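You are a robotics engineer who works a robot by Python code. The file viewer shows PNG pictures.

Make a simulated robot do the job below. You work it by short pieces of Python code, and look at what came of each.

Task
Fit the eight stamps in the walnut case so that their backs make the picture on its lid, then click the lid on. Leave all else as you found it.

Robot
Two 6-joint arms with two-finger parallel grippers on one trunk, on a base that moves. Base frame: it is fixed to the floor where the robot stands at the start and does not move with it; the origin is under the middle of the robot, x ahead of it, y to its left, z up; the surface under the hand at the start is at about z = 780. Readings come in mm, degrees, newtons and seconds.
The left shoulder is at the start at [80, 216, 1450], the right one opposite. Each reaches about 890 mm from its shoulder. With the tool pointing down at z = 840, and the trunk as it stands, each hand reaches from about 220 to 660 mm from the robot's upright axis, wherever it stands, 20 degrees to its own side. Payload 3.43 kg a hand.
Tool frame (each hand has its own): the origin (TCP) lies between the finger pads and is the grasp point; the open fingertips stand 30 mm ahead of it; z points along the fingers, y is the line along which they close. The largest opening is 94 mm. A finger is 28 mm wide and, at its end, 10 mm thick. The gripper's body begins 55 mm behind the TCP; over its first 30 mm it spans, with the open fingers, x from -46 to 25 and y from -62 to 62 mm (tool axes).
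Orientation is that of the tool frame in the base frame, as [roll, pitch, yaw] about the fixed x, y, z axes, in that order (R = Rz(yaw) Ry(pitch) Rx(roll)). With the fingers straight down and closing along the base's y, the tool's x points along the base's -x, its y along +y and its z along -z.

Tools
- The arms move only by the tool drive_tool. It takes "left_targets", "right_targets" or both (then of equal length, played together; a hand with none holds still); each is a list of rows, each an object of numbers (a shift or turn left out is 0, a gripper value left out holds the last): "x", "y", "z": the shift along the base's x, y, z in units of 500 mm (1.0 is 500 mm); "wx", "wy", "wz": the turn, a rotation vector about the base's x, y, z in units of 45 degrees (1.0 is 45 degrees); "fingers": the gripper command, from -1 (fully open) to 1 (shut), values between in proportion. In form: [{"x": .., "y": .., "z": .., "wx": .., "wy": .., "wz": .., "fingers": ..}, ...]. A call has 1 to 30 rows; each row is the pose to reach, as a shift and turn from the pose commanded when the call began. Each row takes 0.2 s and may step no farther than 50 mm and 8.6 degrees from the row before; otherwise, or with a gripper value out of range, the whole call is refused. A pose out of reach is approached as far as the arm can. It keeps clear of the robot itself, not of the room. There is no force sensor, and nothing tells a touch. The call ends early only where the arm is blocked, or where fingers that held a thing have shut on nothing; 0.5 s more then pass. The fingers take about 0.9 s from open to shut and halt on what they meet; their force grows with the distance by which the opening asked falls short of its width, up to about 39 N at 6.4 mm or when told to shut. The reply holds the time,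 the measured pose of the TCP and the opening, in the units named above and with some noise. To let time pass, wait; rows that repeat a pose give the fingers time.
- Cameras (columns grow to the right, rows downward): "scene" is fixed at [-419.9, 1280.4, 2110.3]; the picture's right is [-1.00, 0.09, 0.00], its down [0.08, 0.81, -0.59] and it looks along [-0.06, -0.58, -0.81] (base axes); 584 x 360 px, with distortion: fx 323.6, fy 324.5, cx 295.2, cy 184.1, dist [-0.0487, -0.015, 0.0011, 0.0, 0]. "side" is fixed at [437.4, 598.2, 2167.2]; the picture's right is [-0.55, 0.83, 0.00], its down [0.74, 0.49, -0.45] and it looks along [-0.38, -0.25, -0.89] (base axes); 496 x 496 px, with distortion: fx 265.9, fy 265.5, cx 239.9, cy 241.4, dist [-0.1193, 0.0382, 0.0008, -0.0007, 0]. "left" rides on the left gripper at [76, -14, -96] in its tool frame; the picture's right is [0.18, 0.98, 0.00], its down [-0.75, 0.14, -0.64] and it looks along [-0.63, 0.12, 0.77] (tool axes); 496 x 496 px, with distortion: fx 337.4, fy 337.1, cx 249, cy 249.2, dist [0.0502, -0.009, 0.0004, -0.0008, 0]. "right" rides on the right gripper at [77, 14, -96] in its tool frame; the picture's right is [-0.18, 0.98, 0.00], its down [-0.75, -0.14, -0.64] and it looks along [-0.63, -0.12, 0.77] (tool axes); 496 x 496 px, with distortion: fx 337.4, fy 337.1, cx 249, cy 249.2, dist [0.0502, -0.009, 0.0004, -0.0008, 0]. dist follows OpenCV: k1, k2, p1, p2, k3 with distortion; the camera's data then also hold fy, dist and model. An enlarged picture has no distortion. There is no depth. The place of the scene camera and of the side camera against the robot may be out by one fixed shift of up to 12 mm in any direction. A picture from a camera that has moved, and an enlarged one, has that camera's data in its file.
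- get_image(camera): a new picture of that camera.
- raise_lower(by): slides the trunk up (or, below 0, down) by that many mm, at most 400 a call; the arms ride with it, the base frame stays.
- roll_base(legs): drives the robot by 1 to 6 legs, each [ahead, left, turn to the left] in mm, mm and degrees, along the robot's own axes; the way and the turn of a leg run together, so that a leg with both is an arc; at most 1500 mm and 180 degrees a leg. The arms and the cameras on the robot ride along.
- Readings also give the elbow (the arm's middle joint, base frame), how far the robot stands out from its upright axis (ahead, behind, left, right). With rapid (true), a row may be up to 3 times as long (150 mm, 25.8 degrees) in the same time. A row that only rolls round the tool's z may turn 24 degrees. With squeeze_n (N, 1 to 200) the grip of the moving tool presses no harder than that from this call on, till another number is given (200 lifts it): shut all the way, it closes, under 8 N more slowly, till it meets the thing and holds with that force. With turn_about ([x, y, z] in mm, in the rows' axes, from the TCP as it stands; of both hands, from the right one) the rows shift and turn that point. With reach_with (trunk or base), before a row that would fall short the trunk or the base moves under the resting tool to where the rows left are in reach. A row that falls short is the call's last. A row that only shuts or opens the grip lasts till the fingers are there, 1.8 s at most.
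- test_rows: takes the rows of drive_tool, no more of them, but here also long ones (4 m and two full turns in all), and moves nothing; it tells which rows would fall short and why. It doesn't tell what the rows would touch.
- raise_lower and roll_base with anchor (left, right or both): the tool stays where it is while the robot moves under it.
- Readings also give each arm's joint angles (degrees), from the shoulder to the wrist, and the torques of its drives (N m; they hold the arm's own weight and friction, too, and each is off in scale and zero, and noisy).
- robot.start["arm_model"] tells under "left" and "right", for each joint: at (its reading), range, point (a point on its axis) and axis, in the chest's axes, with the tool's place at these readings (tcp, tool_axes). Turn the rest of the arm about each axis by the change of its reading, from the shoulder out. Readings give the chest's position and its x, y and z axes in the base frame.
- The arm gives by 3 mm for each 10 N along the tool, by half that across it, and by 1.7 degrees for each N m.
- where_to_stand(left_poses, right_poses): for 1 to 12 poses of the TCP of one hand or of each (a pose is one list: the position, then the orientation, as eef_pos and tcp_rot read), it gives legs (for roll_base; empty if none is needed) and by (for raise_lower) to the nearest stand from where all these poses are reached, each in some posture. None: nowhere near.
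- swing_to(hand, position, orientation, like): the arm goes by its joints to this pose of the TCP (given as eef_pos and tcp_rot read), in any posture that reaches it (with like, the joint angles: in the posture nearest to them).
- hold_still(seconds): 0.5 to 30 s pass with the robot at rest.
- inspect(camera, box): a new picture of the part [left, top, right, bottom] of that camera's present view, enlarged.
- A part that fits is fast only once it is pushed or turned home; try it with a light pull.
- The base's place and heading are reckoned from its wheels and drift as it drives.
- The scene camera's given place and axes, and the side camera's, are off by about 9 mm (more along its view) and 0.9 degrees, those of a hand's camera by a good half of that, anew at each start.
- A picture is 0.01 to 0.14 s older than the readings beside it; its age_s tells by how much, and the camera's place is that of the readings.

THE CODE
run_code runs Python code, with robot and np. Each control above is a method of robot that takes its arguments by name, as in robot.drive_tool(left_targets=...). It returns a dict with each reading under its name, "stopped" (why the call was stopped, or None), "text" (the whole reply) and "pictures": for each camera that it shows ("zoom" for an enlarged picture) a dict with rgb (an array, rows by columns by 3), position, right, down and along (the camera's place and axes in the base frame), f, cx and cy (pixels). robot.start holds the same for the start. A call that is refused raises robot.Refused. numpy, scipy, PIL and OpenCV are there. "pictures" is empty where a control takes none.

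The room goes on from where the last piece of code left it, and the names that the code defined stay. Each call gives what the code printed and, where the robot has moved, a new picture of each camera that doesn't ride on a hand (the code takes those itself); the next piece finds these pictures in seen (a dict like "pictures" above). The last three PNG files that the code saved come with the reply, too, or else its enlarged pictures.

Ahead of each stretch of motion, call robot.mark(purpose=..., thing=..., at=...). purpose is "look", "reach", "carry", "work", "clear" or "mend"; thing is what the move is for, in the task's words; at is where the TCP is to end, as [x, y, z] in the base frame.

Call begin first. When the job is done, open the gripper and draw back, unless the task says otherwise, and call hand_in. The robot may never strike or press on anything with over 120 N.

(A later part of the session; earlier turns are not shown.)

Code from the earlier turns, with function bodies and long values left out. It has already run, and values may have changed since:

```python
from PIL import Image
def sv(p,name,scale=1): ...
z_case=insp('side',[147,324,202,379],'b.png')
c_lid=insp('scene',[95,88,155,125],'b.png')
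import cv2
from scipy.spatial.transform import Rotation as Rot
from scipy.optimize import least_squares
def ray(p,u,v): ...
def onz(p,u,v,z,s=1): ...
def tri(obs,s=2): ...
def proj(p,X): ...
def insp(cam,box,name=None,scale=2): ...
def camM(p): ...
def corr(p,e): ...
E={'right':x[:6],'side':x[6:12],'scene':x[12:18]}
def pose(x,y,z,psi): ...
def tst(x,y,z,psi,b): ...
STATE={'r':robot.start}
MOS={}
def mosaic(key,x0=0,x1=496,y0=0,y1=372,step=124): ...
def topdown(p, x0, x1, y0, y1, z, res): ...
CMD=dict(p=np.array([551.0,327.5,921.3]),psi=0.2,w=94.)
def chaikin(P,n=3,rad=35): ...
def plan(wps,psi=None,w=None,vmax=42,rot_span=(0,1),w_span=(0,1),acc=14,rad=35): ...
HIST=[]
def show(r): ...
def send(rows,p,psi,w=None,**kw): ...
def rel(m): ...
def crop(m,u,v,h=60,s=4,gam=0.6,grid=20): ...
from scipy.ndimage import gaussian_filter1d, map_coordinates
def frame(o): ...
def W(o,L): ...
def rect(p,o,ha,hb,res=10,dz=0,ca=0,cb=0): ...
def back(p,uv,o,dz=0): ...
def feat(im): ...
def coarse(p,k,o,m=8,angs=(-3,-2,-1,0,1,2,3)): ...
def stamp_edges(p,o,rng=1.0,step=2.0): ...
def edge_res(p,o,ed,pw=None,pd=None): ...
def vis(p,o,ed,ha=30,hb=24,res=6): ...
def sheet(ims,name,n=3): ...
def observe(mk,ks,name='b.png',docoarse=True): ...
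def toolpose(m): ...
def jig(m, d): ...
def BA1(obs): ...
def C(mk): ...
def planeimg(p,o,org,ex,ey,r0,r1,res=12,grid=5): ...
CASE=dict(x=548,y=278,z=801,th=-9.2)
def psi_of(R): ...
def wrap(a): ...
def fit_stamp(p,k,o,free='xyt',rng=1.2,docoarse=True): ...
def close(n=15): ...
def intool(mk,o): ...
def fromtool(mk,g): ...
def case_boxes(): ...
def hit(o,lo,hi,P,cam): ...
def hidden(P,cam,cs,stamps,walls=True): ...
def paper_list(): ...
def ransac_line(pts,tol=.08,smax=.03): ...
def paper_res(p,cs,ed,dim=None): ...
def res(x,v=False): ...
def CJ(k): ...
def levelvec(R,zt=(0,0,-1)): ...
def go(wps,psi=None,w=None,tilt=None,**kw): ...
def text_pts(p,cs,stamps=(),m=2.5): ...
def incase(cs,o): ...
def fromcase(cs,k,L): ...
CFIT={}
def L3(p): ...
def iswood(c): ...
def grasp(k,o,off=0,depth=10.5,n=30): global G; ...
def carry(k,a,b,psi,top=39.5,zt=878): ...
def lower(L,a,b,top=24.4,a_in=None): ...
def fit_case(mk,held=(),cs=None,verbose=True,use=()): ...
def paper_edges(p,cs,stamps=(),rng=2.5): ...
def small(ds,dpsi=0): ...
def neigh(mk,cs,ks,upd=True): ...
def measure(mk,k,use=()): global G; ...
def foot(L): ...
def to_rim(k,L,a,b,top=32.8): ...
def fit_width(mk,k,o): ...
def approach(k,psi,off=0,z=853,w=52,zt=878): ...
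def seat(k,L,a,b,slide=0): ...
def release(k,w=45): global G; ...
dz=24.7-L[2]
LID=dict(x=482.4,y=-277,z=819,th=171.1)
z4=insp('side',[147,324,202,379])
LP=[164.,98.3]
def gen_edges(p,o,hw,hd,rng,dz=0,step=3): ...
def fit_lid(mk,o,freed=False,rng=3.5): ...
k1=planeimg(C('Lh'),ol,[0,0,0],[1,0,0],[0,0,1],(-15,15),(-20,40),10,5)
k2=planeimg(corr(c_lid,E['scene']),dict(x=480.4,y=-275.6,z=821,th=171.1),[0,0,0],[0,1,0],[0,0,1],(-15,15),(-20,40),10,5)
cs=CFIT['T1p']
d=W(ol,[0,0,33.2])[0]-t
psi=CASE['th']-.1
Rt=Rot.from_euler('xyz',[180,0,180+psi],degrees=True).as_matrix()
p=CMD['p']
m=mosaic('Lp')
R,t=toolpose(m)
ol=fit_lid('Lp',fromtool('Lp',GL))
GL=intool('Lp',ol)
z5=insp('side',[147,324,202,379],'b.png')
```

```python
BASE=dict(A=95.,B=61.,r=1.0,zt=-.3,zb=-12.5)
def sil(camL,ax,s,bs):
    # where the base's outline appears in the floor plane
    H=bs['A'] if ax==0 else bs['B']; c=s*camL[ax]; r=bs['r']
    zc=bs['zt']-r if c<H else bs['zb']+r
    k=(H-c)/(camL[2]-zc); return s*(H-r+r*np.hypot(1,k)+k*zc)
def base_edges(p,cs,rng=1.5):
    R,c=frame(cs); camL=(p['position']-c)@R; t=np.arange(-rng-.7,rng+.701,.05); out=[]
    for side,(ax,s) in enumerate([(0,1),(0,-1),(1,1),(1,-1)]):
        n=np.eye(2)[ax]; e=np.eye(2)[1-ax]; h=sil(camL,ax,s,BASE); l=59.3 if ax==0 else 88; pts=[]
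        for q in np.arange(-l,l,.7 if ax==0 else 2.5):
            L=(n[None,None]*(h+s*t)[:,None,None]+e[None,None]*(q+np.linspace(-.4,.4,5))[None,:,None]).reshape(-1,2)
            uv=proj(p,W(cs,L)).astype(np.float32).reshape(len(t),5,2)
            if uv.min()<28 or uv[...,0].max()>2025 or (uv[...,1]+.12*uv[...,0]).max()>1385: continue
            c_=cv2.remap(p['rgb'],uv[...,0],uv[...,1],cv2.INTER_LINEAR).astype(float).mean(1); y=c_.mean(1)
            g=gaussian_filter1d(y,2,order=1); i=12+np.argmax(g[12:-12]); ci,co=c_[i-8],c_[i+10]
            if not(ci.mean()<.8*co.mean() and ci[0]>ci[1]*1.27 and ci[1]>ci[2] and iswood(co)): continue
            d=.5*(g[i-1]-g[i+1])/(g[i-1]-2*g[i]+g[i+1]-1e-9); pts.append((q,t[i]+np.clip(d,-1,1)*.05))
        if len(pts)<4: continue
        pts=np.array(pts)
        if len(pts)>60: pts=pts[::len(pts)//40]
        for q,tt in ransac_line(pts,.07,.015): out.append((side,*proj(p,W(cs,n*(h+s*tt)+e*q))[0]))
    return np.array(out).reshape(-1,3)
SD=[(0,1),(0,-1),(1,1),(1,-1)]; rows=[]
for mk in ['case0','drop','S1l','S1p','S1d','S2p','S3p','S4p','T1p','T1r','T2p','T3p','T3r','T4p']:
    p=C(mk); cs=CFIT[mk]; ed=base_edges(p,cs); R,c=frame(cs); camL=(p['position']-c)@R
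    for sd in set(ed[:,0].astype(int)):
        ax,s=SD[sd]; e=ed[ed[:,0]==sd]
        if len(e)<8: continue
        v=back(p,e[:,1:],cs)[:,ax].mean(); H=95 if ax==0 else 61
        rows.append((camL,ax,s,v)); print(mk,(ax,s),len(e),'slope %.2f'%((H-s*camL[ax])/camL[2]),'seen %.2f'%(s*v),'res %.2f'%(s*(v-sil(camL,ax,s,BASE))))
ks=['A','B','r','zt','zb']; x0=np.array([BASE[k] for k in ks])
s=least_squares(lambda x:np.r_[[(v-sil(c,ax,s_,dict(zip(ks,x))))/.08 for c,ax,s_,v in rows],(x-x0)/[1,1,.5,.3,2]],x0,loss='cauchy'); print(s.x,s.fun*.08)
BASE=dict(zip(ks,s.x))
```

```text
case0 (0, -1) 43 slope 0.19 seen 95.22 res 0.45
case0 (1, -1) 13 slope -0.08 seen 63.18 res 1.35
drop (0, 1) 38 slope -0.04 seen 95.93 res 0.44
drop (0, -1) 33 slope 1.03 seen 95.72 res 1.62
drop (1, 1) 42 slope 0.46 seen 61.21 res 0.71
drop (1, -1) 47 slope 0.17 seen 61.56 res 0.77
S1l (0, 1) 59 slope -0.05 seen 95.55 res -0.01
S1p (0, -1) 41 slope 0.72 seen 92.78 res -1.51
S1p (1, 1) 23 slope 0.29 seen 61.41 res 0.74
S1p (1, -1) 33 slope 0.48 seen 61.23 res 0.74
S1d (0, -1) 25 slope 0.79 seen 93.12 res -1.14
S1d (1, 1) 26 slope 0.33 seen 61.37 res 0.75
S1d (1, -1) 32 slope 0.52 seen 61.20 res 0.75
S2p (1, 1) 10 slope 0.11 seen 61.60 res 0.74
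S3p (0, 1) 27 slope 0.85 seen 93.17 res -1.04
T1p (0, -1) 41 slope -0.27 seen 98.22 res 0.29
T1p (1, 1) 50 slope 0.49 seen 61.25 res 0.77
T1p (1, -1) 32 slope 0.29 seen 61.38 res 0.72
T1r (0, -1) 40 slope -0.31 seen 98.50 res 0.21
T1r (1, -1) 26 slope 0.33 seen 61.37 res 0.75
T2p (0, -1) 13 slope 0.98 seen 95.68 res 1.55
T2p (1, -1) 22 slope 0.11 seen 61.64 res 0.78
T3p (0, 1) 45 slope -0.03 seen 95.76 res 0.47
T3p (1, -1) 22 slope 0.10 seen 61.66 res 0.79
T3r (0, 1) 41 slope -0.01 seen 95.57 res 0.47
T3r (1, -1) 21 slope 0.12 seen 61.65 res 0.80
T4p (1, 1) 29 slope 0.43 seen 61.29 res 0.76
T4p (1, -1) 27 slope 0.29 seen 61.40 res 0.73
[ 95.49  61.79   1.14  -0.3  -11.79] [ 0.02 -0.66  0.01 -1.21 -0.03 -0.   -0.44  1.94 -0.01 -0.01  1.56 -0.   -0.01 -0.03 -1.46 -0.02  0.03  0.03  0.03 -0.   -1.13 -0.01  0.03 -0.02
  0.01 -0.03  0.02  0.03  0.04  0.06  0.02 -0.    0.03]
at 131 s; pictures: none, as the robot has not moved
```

```python
am=robot.start['arm_model']['right']
def fk(j):
    p=np.array(am['tcp'],float)
    for i in range(6,-1,-1):
        ax=np.array(am['axis'][i])
        if np.linalg.norm(ax)<.5: continue
        p=Rot.from_rotvec(ax*np.radians(j[i]-am['at'][i])).apply(p-am['point'][i])+am['point'][i]
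    return p
def chest_of(m):
    for c,r in HIST[::-1]:
        if np.allclose(r['right_eef_pos'],m['tcp']): return np.array(r['chest position'])
    return np.array(STATE['r']['chest position'])
def zs3(m): return np.array([toolpose(m)[1][2],m['tcp'][2],fk(m['joints'])[2]+chest_of(m)[2]])
D=np.array([zs3(MOS[k])-(toolpose(MOS[k])[1][2]-CFIT[k]['z']) for k in CFIT if k not in('case0',)])
ZO=D.mean(0); Cv=np.cov(D.T); ZW=np.linalg.solve(Cv,np.ones(3)); ZW/=ZW.sum(); print(ZO,D.std(0),ZW,((D-ZO)@ZW).std())
def lid_vs_case(mk):
    global GL
    m=MOS[mk]; p=C(mk); ol=fit_lid(mk,fromtool(mk,GL)); GL=intool(mk,ol); print('lid in tool',GL[1],GL[0][2]*57.3)
    zc=toolpose(m)[1][2]-(zs3(m)-ZO)@ZW; cs=dict(CASE,z=zc)
    for rg in (3,.8):
        ed=base_edges(p,cs,rg); ed=ed[np.isin(ed[:,0],[0,3])]
        ed=ed[(ed[:,0]==3)|(back(p,ed[:,1:],cs)[:,1]<-51)]
        def rs(x):
            q=dict(cs,x=x[0],y=x[1],th=x[2]); R,c=frame(q); camL=(p['position']-c)@R; L=back(p,ed[:,1:],q)
            return np.where(ed[:,0]==0,L[:,0]-sil(camL,0,1,BASE),L[:,1]-sil(camL,1,-1,BASE))
        x0=np.r_[cs['x'],cs['y'],cs['th']]
        s=least_squares(lambda x:np.r_[rs(x)/.05,(x-x0)/3],x0,loss='soft_l1'); cs.update(x=s.x[0],y=s.x[1],th=s.x[2])
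    L=incase(cs,ol); print('case',s.x,round(zc,2),np.bincount(ed[:,0].astype(int)),'rms %.3f'%np.sqrt(np.mean(rs(s.x)**2)))
    print('>> lid in case',L,'skirt at',L[:2]-np.radians(L[4:6])*31); return L
L=lid_vs_case('Lp')
sk=L[:2]-np.radians(L[4:6])*31; assert np.abs(sk).max()<3
dz=46.5-L[2]
small([[-sk[0],-sk[1],dz*f] for f in (.15,.45,.75,.95,1)],-L[3])
m=mosaic('Lq'); sv(m,'a.png',0.5); L=lid_vs_case('Lq')
c5=insp('scene',[54,165,114,202],'c.png')
```

```text
[793.53 793.09 793.57] [0.71 0.64 0.75] [0.21 0.45 0.34] 0.3954846785163439
lid [551.52 279.44 854.38  -9.3   -0.06   0.26  97.94] [32 32 27 54] rms 0.009
lid in tool [-1.8   0.1  32.13] [  0.21   0.01 -57.3 ]
case [547.95 280.63  -9.23] 794.1 [ 9  0  0 25] rms 0.006
>> lid in case [ 0.61  3.72 60.28 -0.07  0.26  0.06] skirt at [0.46 3.69]
Traceback (most recent call last):
  File "code60", line 32, in <module>
    sk=L[:2]-np.radians(L[4:6])*31; assert np.abs(sk).max()<3
                                           ^^^^^^^^^^^^^^^^^^
AssertionError
at 131 s; pictures: none, as the robot has not moved
```

```python
cs=dict(CASE,x=547.95,y=280.63,th=-9.23,z=794.1); p=C('Lp')
im=planeimg(p,cs,[0,0,0],[1,0,0],[0,1,0],(20,105),(-72,-48),16,2)
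im2=planeimg(C('case0'),CFIT['case0'],[0,0,0],[1,0,0],[0,1,0],(-102,-17),(-72,-48),16,2)
Image.fromarray(np.vstack([im,im2])).save('a.png')
R,c=frame(cs); camL=(p['position']-c)@R; print(camL,sil(camL,1,-1,BASE))
R,c=frame(CFIT['case0']); camL=(C('case0')['position']-c)@R; print(camL,sil(camL,1,-1,BASE))
o0=dict(x=545.5,y=279.5,z=795,th=-9.13)
ims=[planeimg(corr(z,E['side']),o0,[0,0,0],[1,0,0],[0,1,0],(-110,-70),(-75,75),7,5) for z in (z_case,z4,z5)]
Image.fromarray(np.hstack(ims)).save('b.png')
```

```text
[-14.32 -71.15 190.37] -62.289140643476486
[-51.91 -77.95 225.82] -62.52214022187427
at 131 s; pictures: a.png, b.png
```

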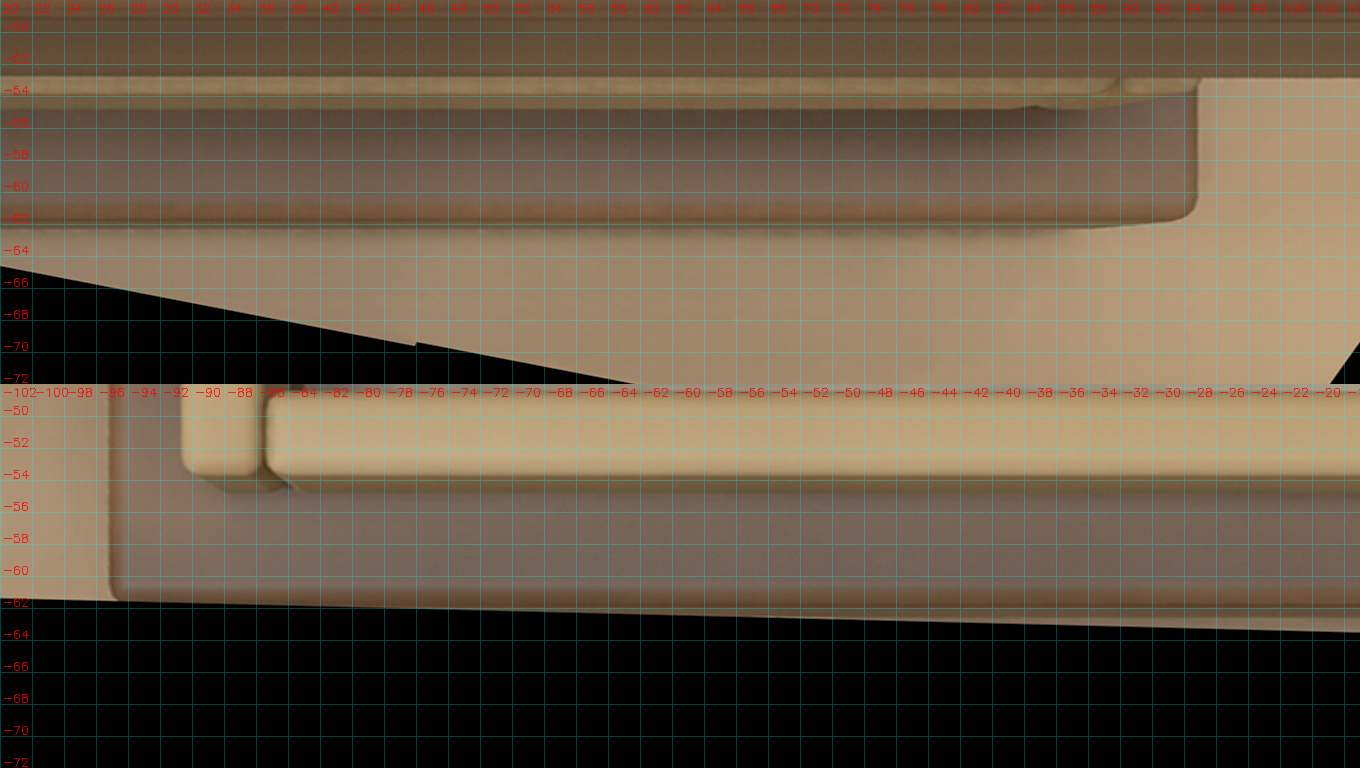

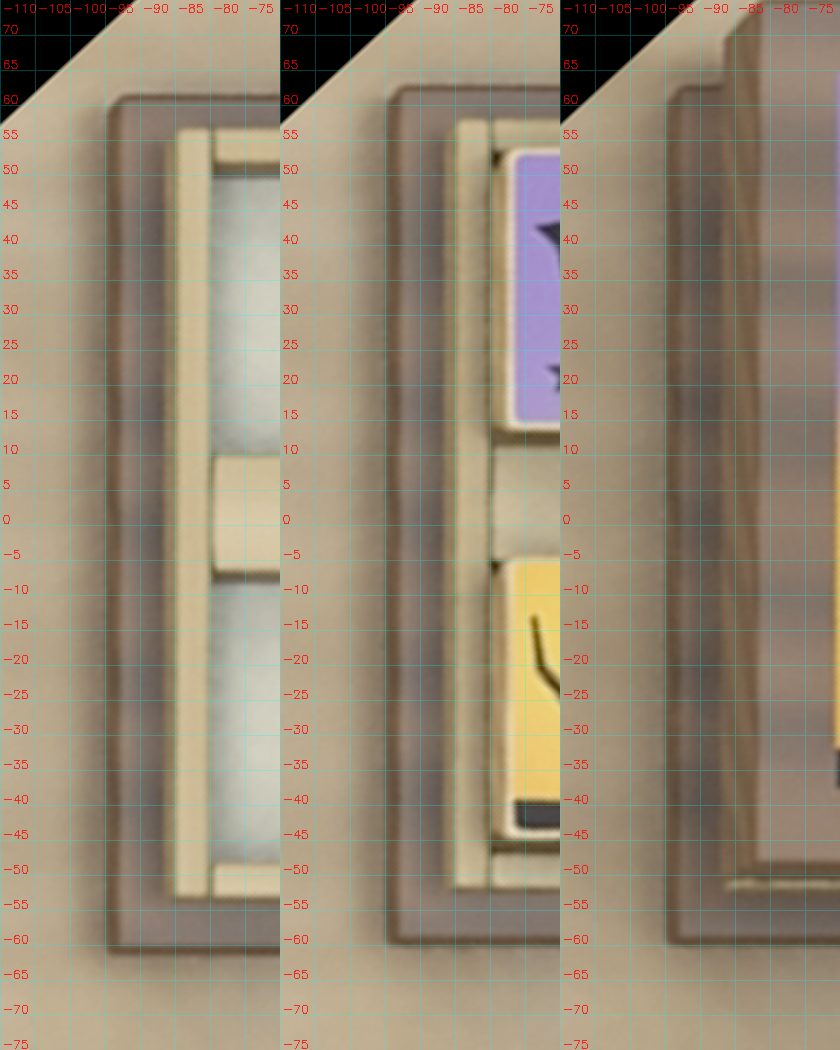

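```python
CASE.update(x=548.0,y=279.8,th=-9.18)
dz=46.0-L[2]
small([[-sk[0],-sk[1],dz*f] for f in (.05,.3,.6,.85,1)],-L[3])
m=mosaic('Lq'); sv(m,'a.png',0.5); L=lid_vs_case('Lq')
c5=insp('scene',[54,165,114,202],'c.png')
```

```text
t 132.1 stopped None tcp [545.3, 282.1, 873.7] rot [-179.9, 0.2, 170.7] grip 14.3 | cmd [544.85 281.93 871.75] -9.16
   joints [-25.9, 9.7, 0.0, 83.2, -0.1, -92.8, 35.4] torq [0.68, 11.37, -1.2, 7.39, 0.11, 0.14, -0.15] chest [88.9, 314.2, 1449.2]
lid [547.57 280.63 840.91  -9.25   0.01   0.15  97.94] [32 32 27 54] rms 0.009
lid in tool [-1.8   0.1  32.13] [  0.2    0.01 -57.3 ]
case [548.99 279.65  -9.17] 793.21 [ 0  0  0 40] rms 0.005
>> lid in case [-0.74 -1.56 47.69 -0.08  0.15 -0.01] skirt at [-0.83 -1.55]
at 132 s; pictures: scene, side, a.png, c.png
```

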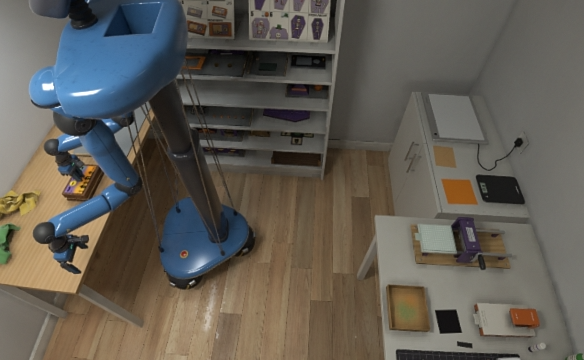

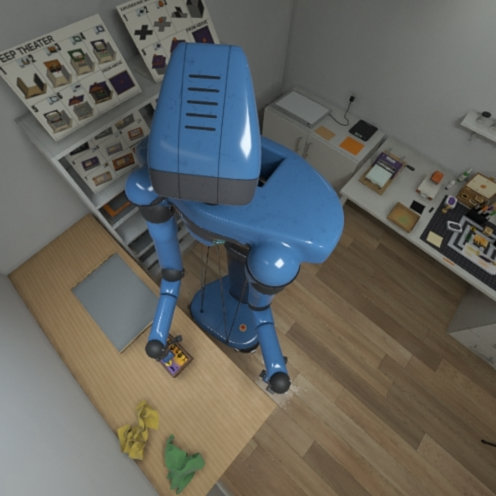

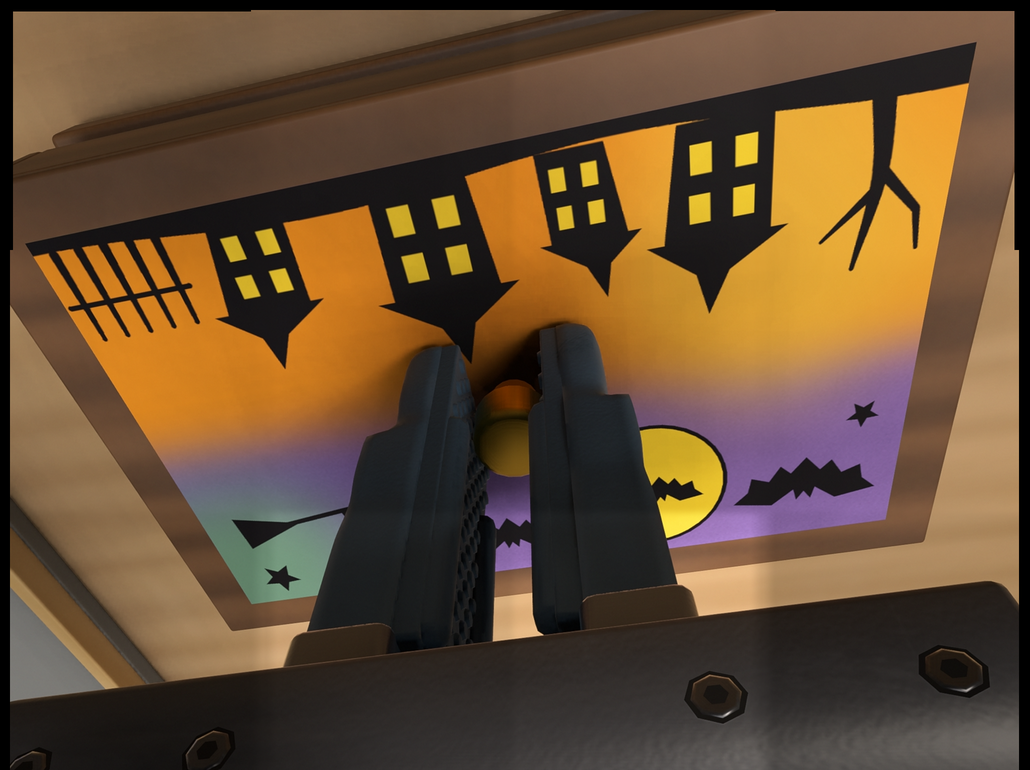

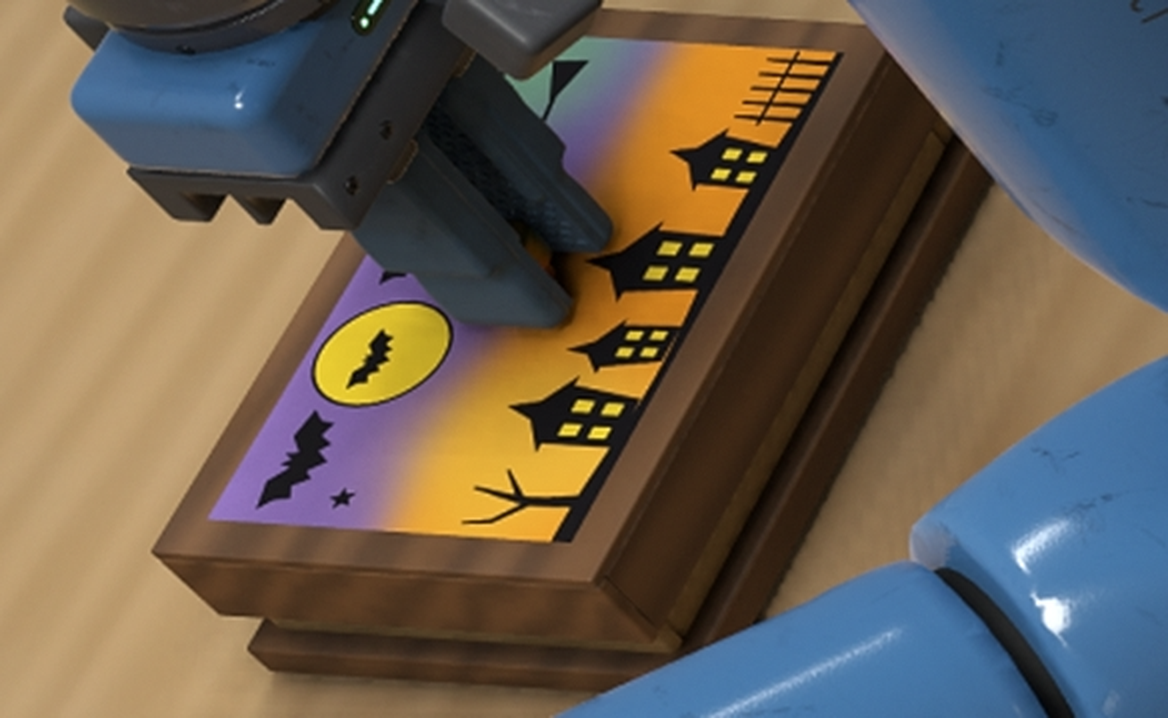

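```python
cs2=dict(CASE,x=548.99,y=279.65,th=-9.17,z=793.21)
i1=planeimg(C('Lp'),cs,[0,0,0],[1,0,0],[0,1,0],(80,110),(-66,-52),40,1)
i2=planeimg(C('Lq'),cs2,[0,0,0],[1,0,0],[0,1,0],(80,110),(-66,-52),40,1)
Image.fromarray(np.vstack([i1,i2])).save('a.png')
def corner_a(p,cs,bs=(-60.9,-60.6,-60.3)):
    t=np.arange(91,99,.04); out=[]
    for b in bs:
        uv=proj(p,W(cs,np.c_[t,np.full(len(t),b)])).astype(np.float32)
        y=cv2.remap(p['rgb'],uv[None,:,0],uv[None,:,1],cv2.INTER_LINEAR)[0].astype(float).mean(1)
        out.append(t[np.argmax(gaussian_filter1d(y,3,order=1))])
    return np.array(out)
REFA=corner_a(C('Lp'),cs); print(REFA,corner_a(C('Lq'),cs2))
```

```text
[94.68 94.76 94.84] [95.72 95.8  95.88]
at 132 s; pictures: a.png
```

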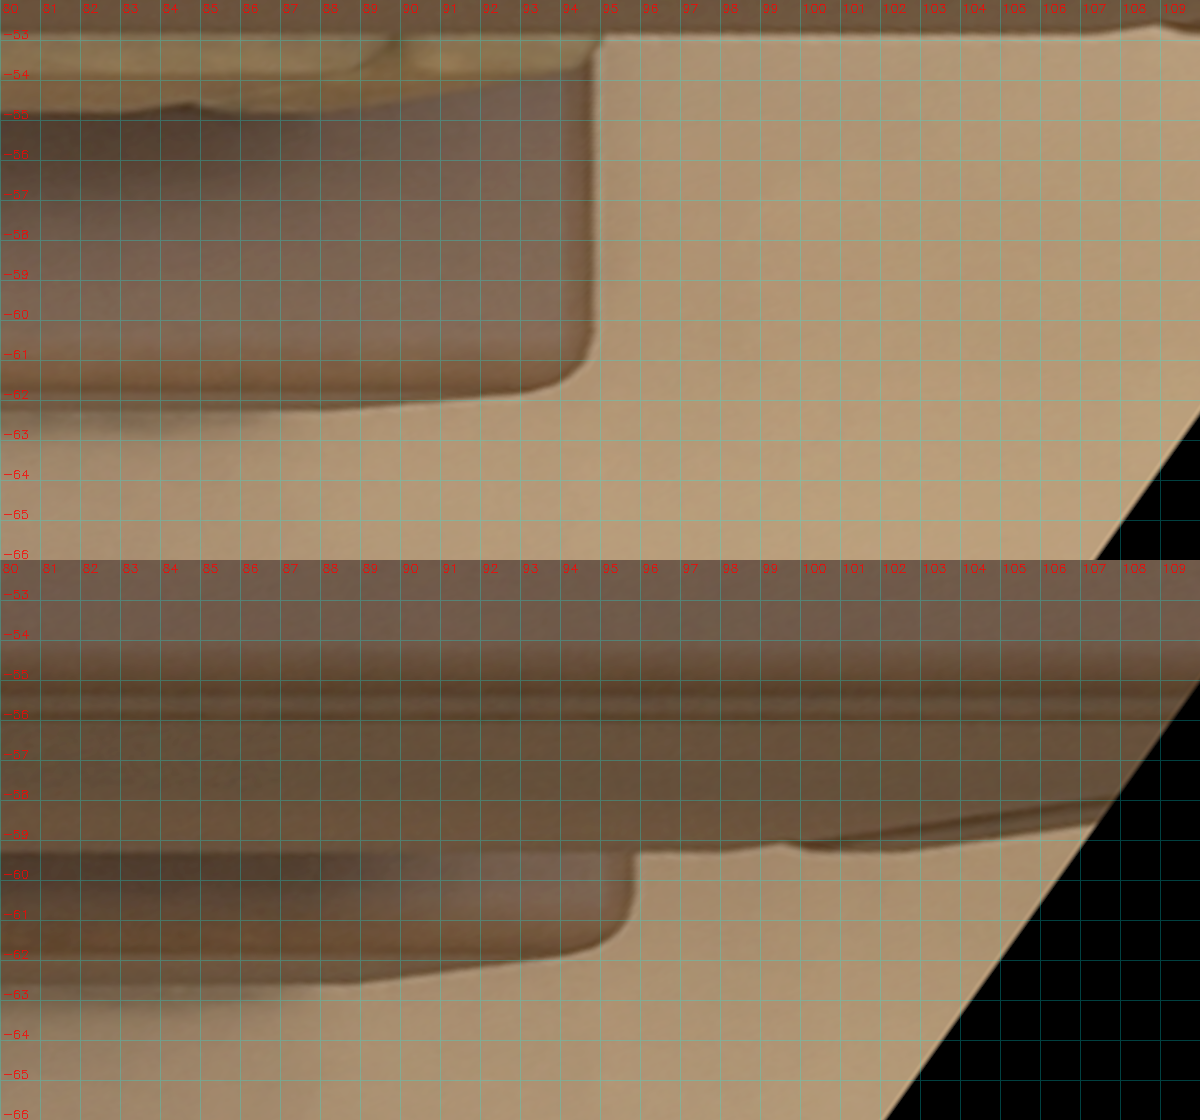

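```python
def lid_vs_case(mk):
    global GL
    m=MOS[mk]; p=C(mk); ol=fit_lid(mk,fromtool(mk,GL)); GL=intool(mk,ol); print('lid in tool',GL[1],GL[0][2]*57.3)
    zc=toolpose(m)[1][2]-(zs3(m)-ZO)@ZW; cs=dict(CASE,z=zc)
    for rg in (3,.8):
        ed=base_edges(p,cs,rg); ed=ed[ed[:,0]==3]
        def rs(x):
            q=dict(cs,x=x[0],y=x[1],th=x[2]); R,c=frame(q); camL=(p['position']-c)@R
            return back(p,ed[:,1:],q)[:,1]-sil(camL,1,-1,BASE)
        x0=np.r_[cs['x'],cs['y'],cs['th']]
        s=least_squares(lambda x:np.r_[rs(x)/.05,(x-x0)/3],x0,loss='soft_l1'); cs.update(x=s.x[0],y=s.x[1],th=s.x[2])
    da=corner_a(p,cs)-REFA; c=W(cs,[np.median(da),0])[0]; cs.update(x=c[0],y=c[1]); CFIT[mk]=cs
    L=incase(cs,ol); print('case',c,round(cs['th'],2),len(ed),da)
    print('>> lid in case',L,'skirt at',L[:2]-np.radians(L[4:6])*31); return L
small([[1.4,1.1,-1],[1.4,1.1,-1.8],[1.4,1.1,-2.2]])
m=mosaic('Lq2'); sv(m,'a.png',0.5); L=lid_vs_case('Lq2')
```

```text
t 132.9 stopped None tcp [545.3, 278.8, 871.5] rot [-179.9, 0.2, 170.7] grip 14.3 | cmd [545.71 280.37 869.55] -9.16
   joints [-25.6, 9.7, 0.0, 82.9, -0.1, -92.5, 35.1] torq [0.31, 11.22, -1.37, 7.24, 0.07, 0.1, -0.19] chest [88.9, 314.1, 1449.2]
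lid [547.38 279.09 839.93  -9.23  -0.06   0.06  97.94] [32 32 27 54] rms 0.009
lid in tool [-1.8   0.1  32.13] [  0.2    0.01 -57.3 ]
case [547.59 279.14 794.  ] -9.12 35 [0.72 0.72 0.68]
>> lid in case [ 0.08 -0.2  45.93 -0.11  0.06  0.06] skirt at [ 0.05 -0.23]
at 133 s; pictures: scene, side, a.png
```

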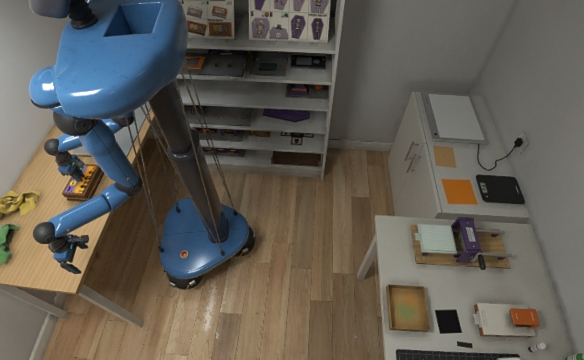

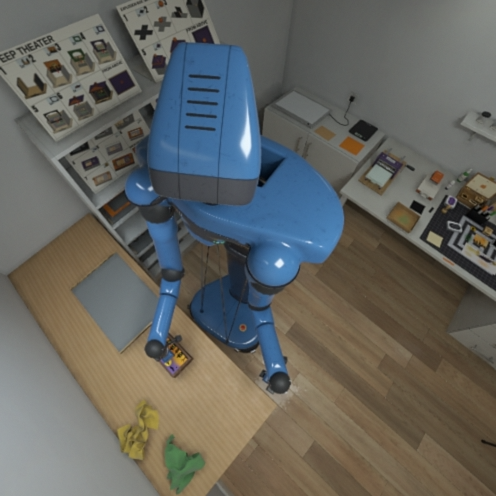

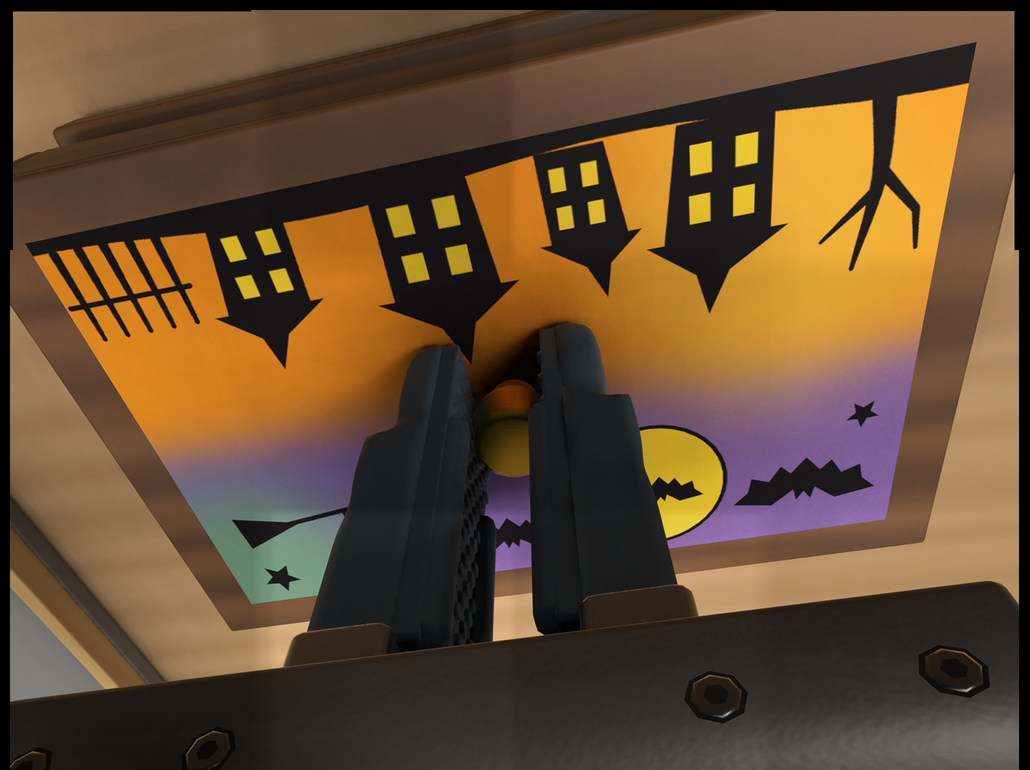

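```python
TQ0=np.array([11.25,7.2])
def force(r):
    t=np.array(r['right_joint torques']); p=np.array(r['right_eef_pos']); sh=np.array(r['chest position'])+[80,-216,0]
    l=np.array([np.linalg.norm((p-sh)[:2]),np.linalg.norm((p-np.array(r['right_elbow']))[:2])])
    f=(TQ0-t[[1,3]])/l; print('push (N) about',f); return f.mean()
r=small([[0,0,-1.3],[0,0,-2.6],[0,0,-4],[0,0,-5.5],[0,0,-7]]); force(r)
m=mosaic('Ld'); sv(m,'a.png',0.5); L=lid_vs_case('Ld')
c5=insp('scene',[54,165,114,202],'c.png')
```

```text
t 134.1 stopped None tcp [545.3, 279.5, 864.6] rot [-179.9, 0.1, 170.7] grip 14.3 | cmd [545.71 280.37 862.55] -9.16
   joints [-25.6, 9.8, 0.0, 81.3, -0.1, -91.1, 35.1] torq [0.34, 12.21, -1.28, 7.61, 0.08, 0.08, -0.16] chest [88.9, 314.1, 1449.2]
push (N) about [-0. -0.]
lid [546.97 279.8  831.11  -9.21   0.01   0.11  97.94] [32 32 27 54] rms 0.009
lid in tool [-1.79  0.1  32.13] [  0.2    0.01 -57.3 ]
case [547.39 279.86 792.92] -9.12 35 [0.04 0.04 0.04]
>> lid in case [ 0.12 -0.4  38.2  -0.09  0.11 -0.01] skirt at [ 0.06 -0.4 ]
at 134 s; pictures: scene, side, a.png, c.png
```

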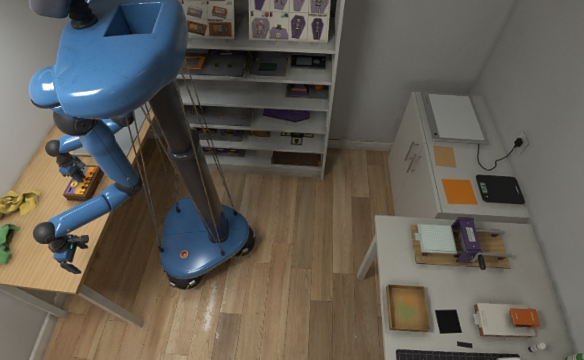

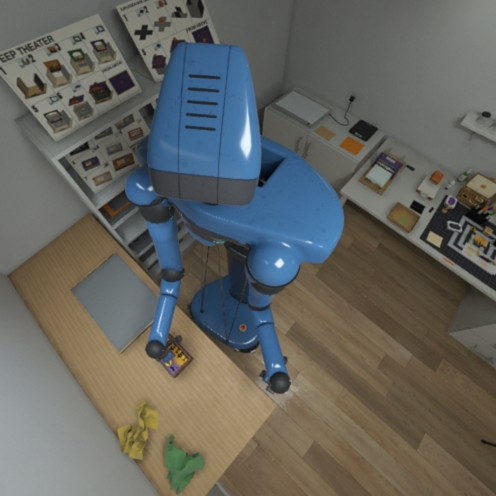

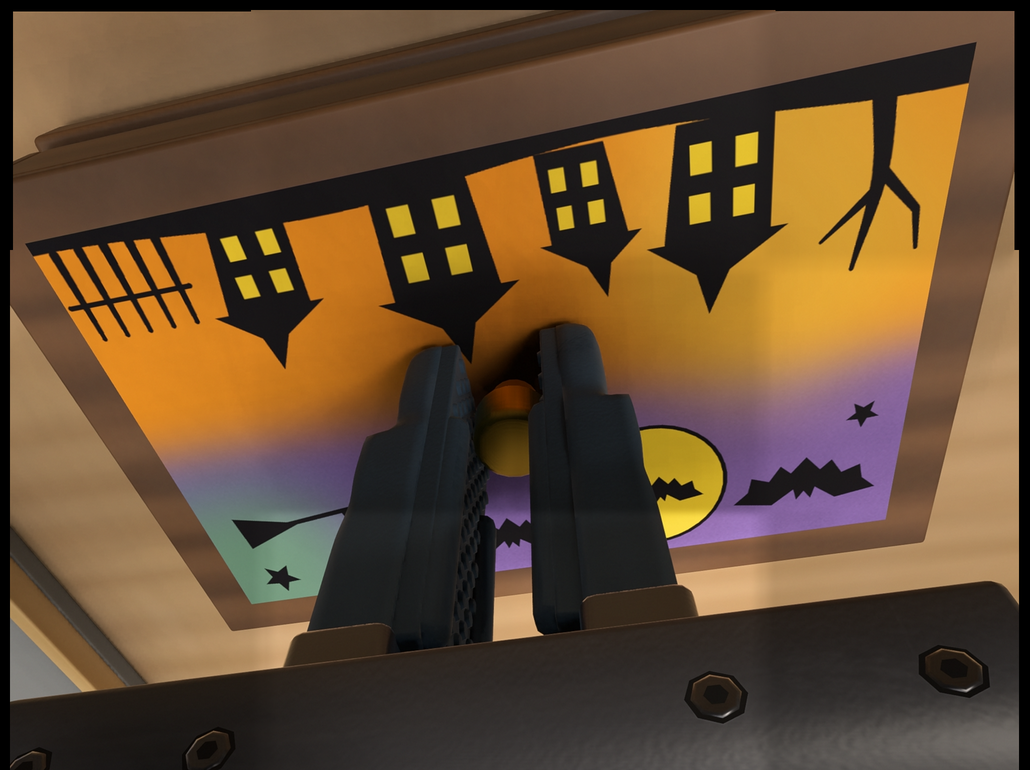

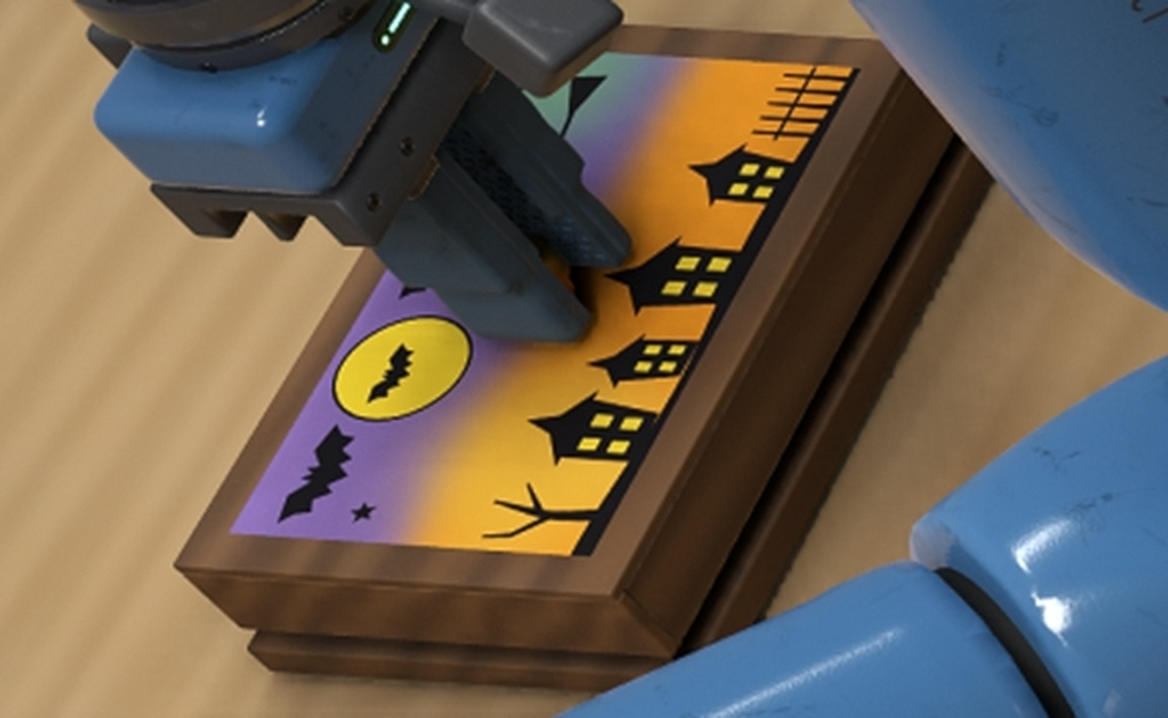

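```python
TQ0=np.array([11.7,7.35])
def force(r):
    t=np.array(r['right_joint torques']); p=np.array(r['right_eef_pos']); sh=np.array(r['chest position'])+[80,-216,0]
    l=np.array([np.linalg.norm((p-sh)[:2]),np.linalg.norm((p-np.array(r['right_elbow']))[:2])])/1000
    f=(TQ0-t[[1,3]])/l; print('push (N) about',f); return f.mean()
robot.mark(purpose='work',thing='lid',at=[546,280,857])
r=small([[0,0,-z] for z in (2,4,6,8,10,12,14,15)]); force(r)
m=mosaic('Ld2'); sv(m,'a.png',0.5); L=lid_vs_case('Ld2')
c5=insp('scene',[54,165,114,202],'c.png')
```

```text
t 136.0 stopped None tcp [546.0, 279.7, 855.4] rot [179.8, 0.3, 170.7] grip 14.3 | cmd [545.71 280.37 847.55] -9.16
   joints [-25.5, 10.1, 0.0, 79.5, -0.1, -89.4, 35.0] torq [0.25, 6.4, -1.29, 2.61, -0.11, 0.97, -0.07] chest [87.4, 313.5, 1451.1]
push (N) about [12.61 15.  ]
lid [548.81 279.16 825.72  -9.15  -0.02  -0.06  97.94] [32 32 27 54] rms 0.009
lid in tool [-1.69  0.04 31.81] [ -0.12   0.34 -57.3 ]
case [549.17 279.67 794.53] -9.06 34 [-0.08 -0.04 -0.04]
>> lid in case [ 0.55 -0.28 31.19 -0.09 -0.06  0.02] skirt at [ 0.58 -0.28]
at 136 s; pictures: scene, side, a.png, c.png
```

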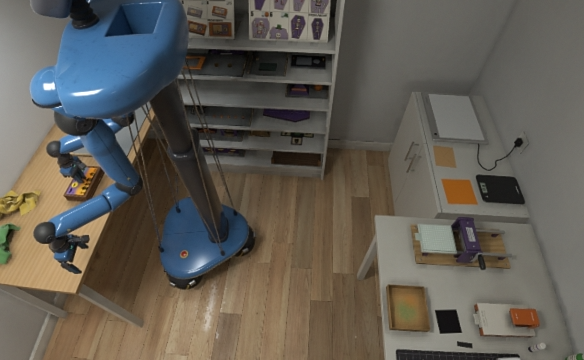

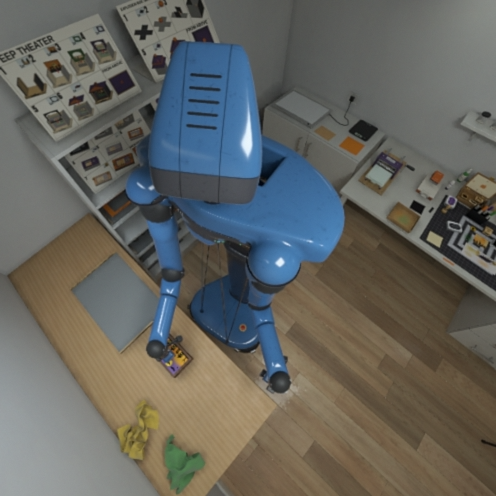

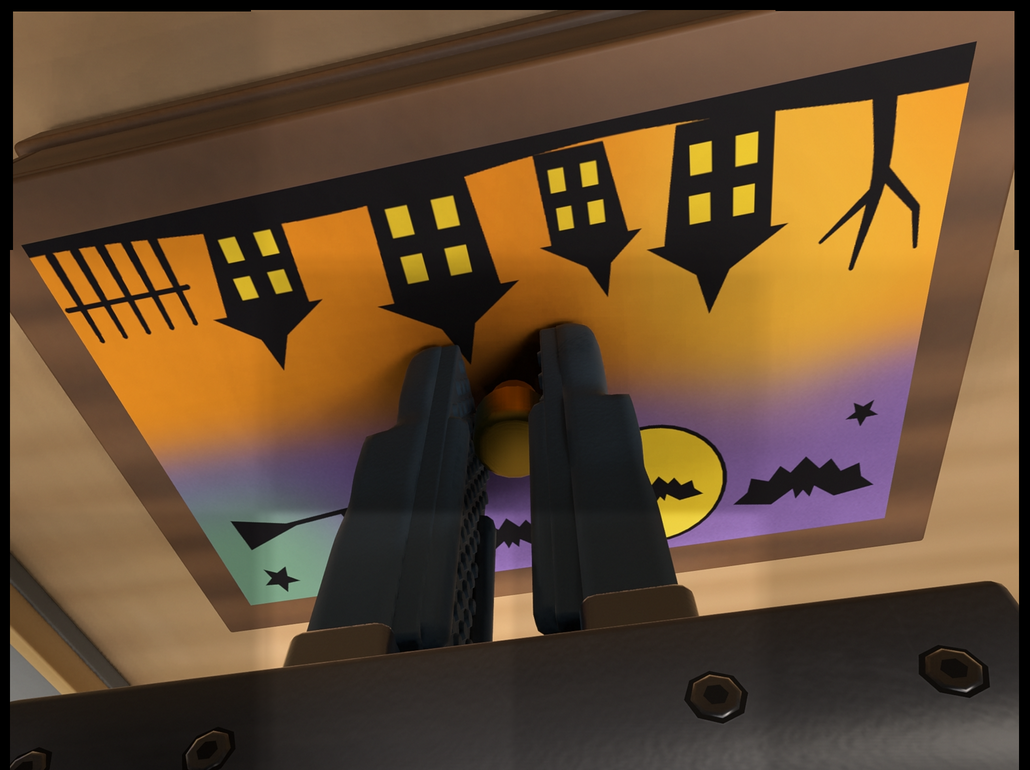

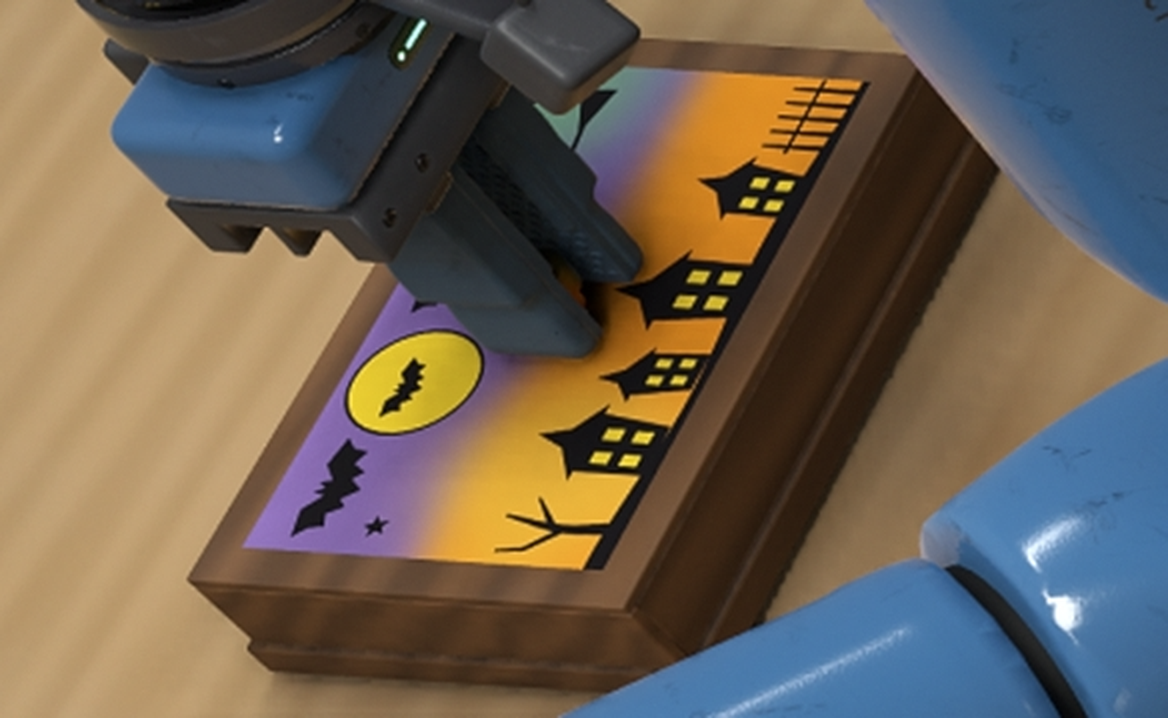

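```python
r=small([[0,0,-z] for z in (3,6,9,10)]); force(r)
m=mosaic('Ld3'); L=lid_vs_case('Ld3'); c6=insp('scene',[54,165,114,202],'b.png')
r=small([[0,0,z] for z in (5,10,15,18,20,22,24,25.5)]); force(r)
m=mosaic('Lpull'); sv(m,'a.png',0.5); ol=fit_lid('Lpull',fromtool('Lpull',GL)); print(intool('Lpull',ol)[1])
c7=insp('scene',[54,165,114,202],'c.png')
```

```text
t 136.9 stopped None tcp [545.4, 280.7, 855.4] rot [179.9, 0.3, 170.7] grip 14.3 | cmd [545.71 280.37 837.55] -9.16
   joints [-25.5, 10.6, 0.0, 78.4, -0.1, -88.9, 35.0] torq [0.63, 1.89, -1.09, -2.63, 0.11, 2.34, -0.18] chest [83.6, 312.9, 1451.3]
push (N) about [23.15 31.72]
lid [547.92 279.41 825.35  -9.22  -0.12  -0.11  97.94] [31 32 27 54] rms 0.008
lid in tool [-1.38  0.05 29.89] [ -0.06   0.36 -57.3 ]
case [548.51 281.42 793.49] -9.14 32 [-1.28 -1.68 -1.72]
>> lid in case [ 2.08 -0.26 31.86 -0.09 -0.11  0.12] skirt at [ 2.14 -0.33]
t 138.9 stopped None tcp [545.4, 278.0, 862.5] rot [-179.9, 0.0, 170.7] grip 14.3 | cmd [545.71 280.37 863.05] -9.16
   joints [-25.6, 9.8, 0.0, 81.4, -0.1, -91.1, 35.0] torq [-0.12, 13.9, -1.06, 8.77, 0.04, -0.04, -0.1] chest [90.5, 312.6, 1451.7]
push (N) about [-5.28 -4.47]
lid [547.98 278.43 833.45  -9.15  -0.16  -0.03  97.94] [31 32 27 54] rms 0.008
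[-1.41  0.06 29.88]
at 139 s; pictures: scene, side, b.png, a.png, c.png
```

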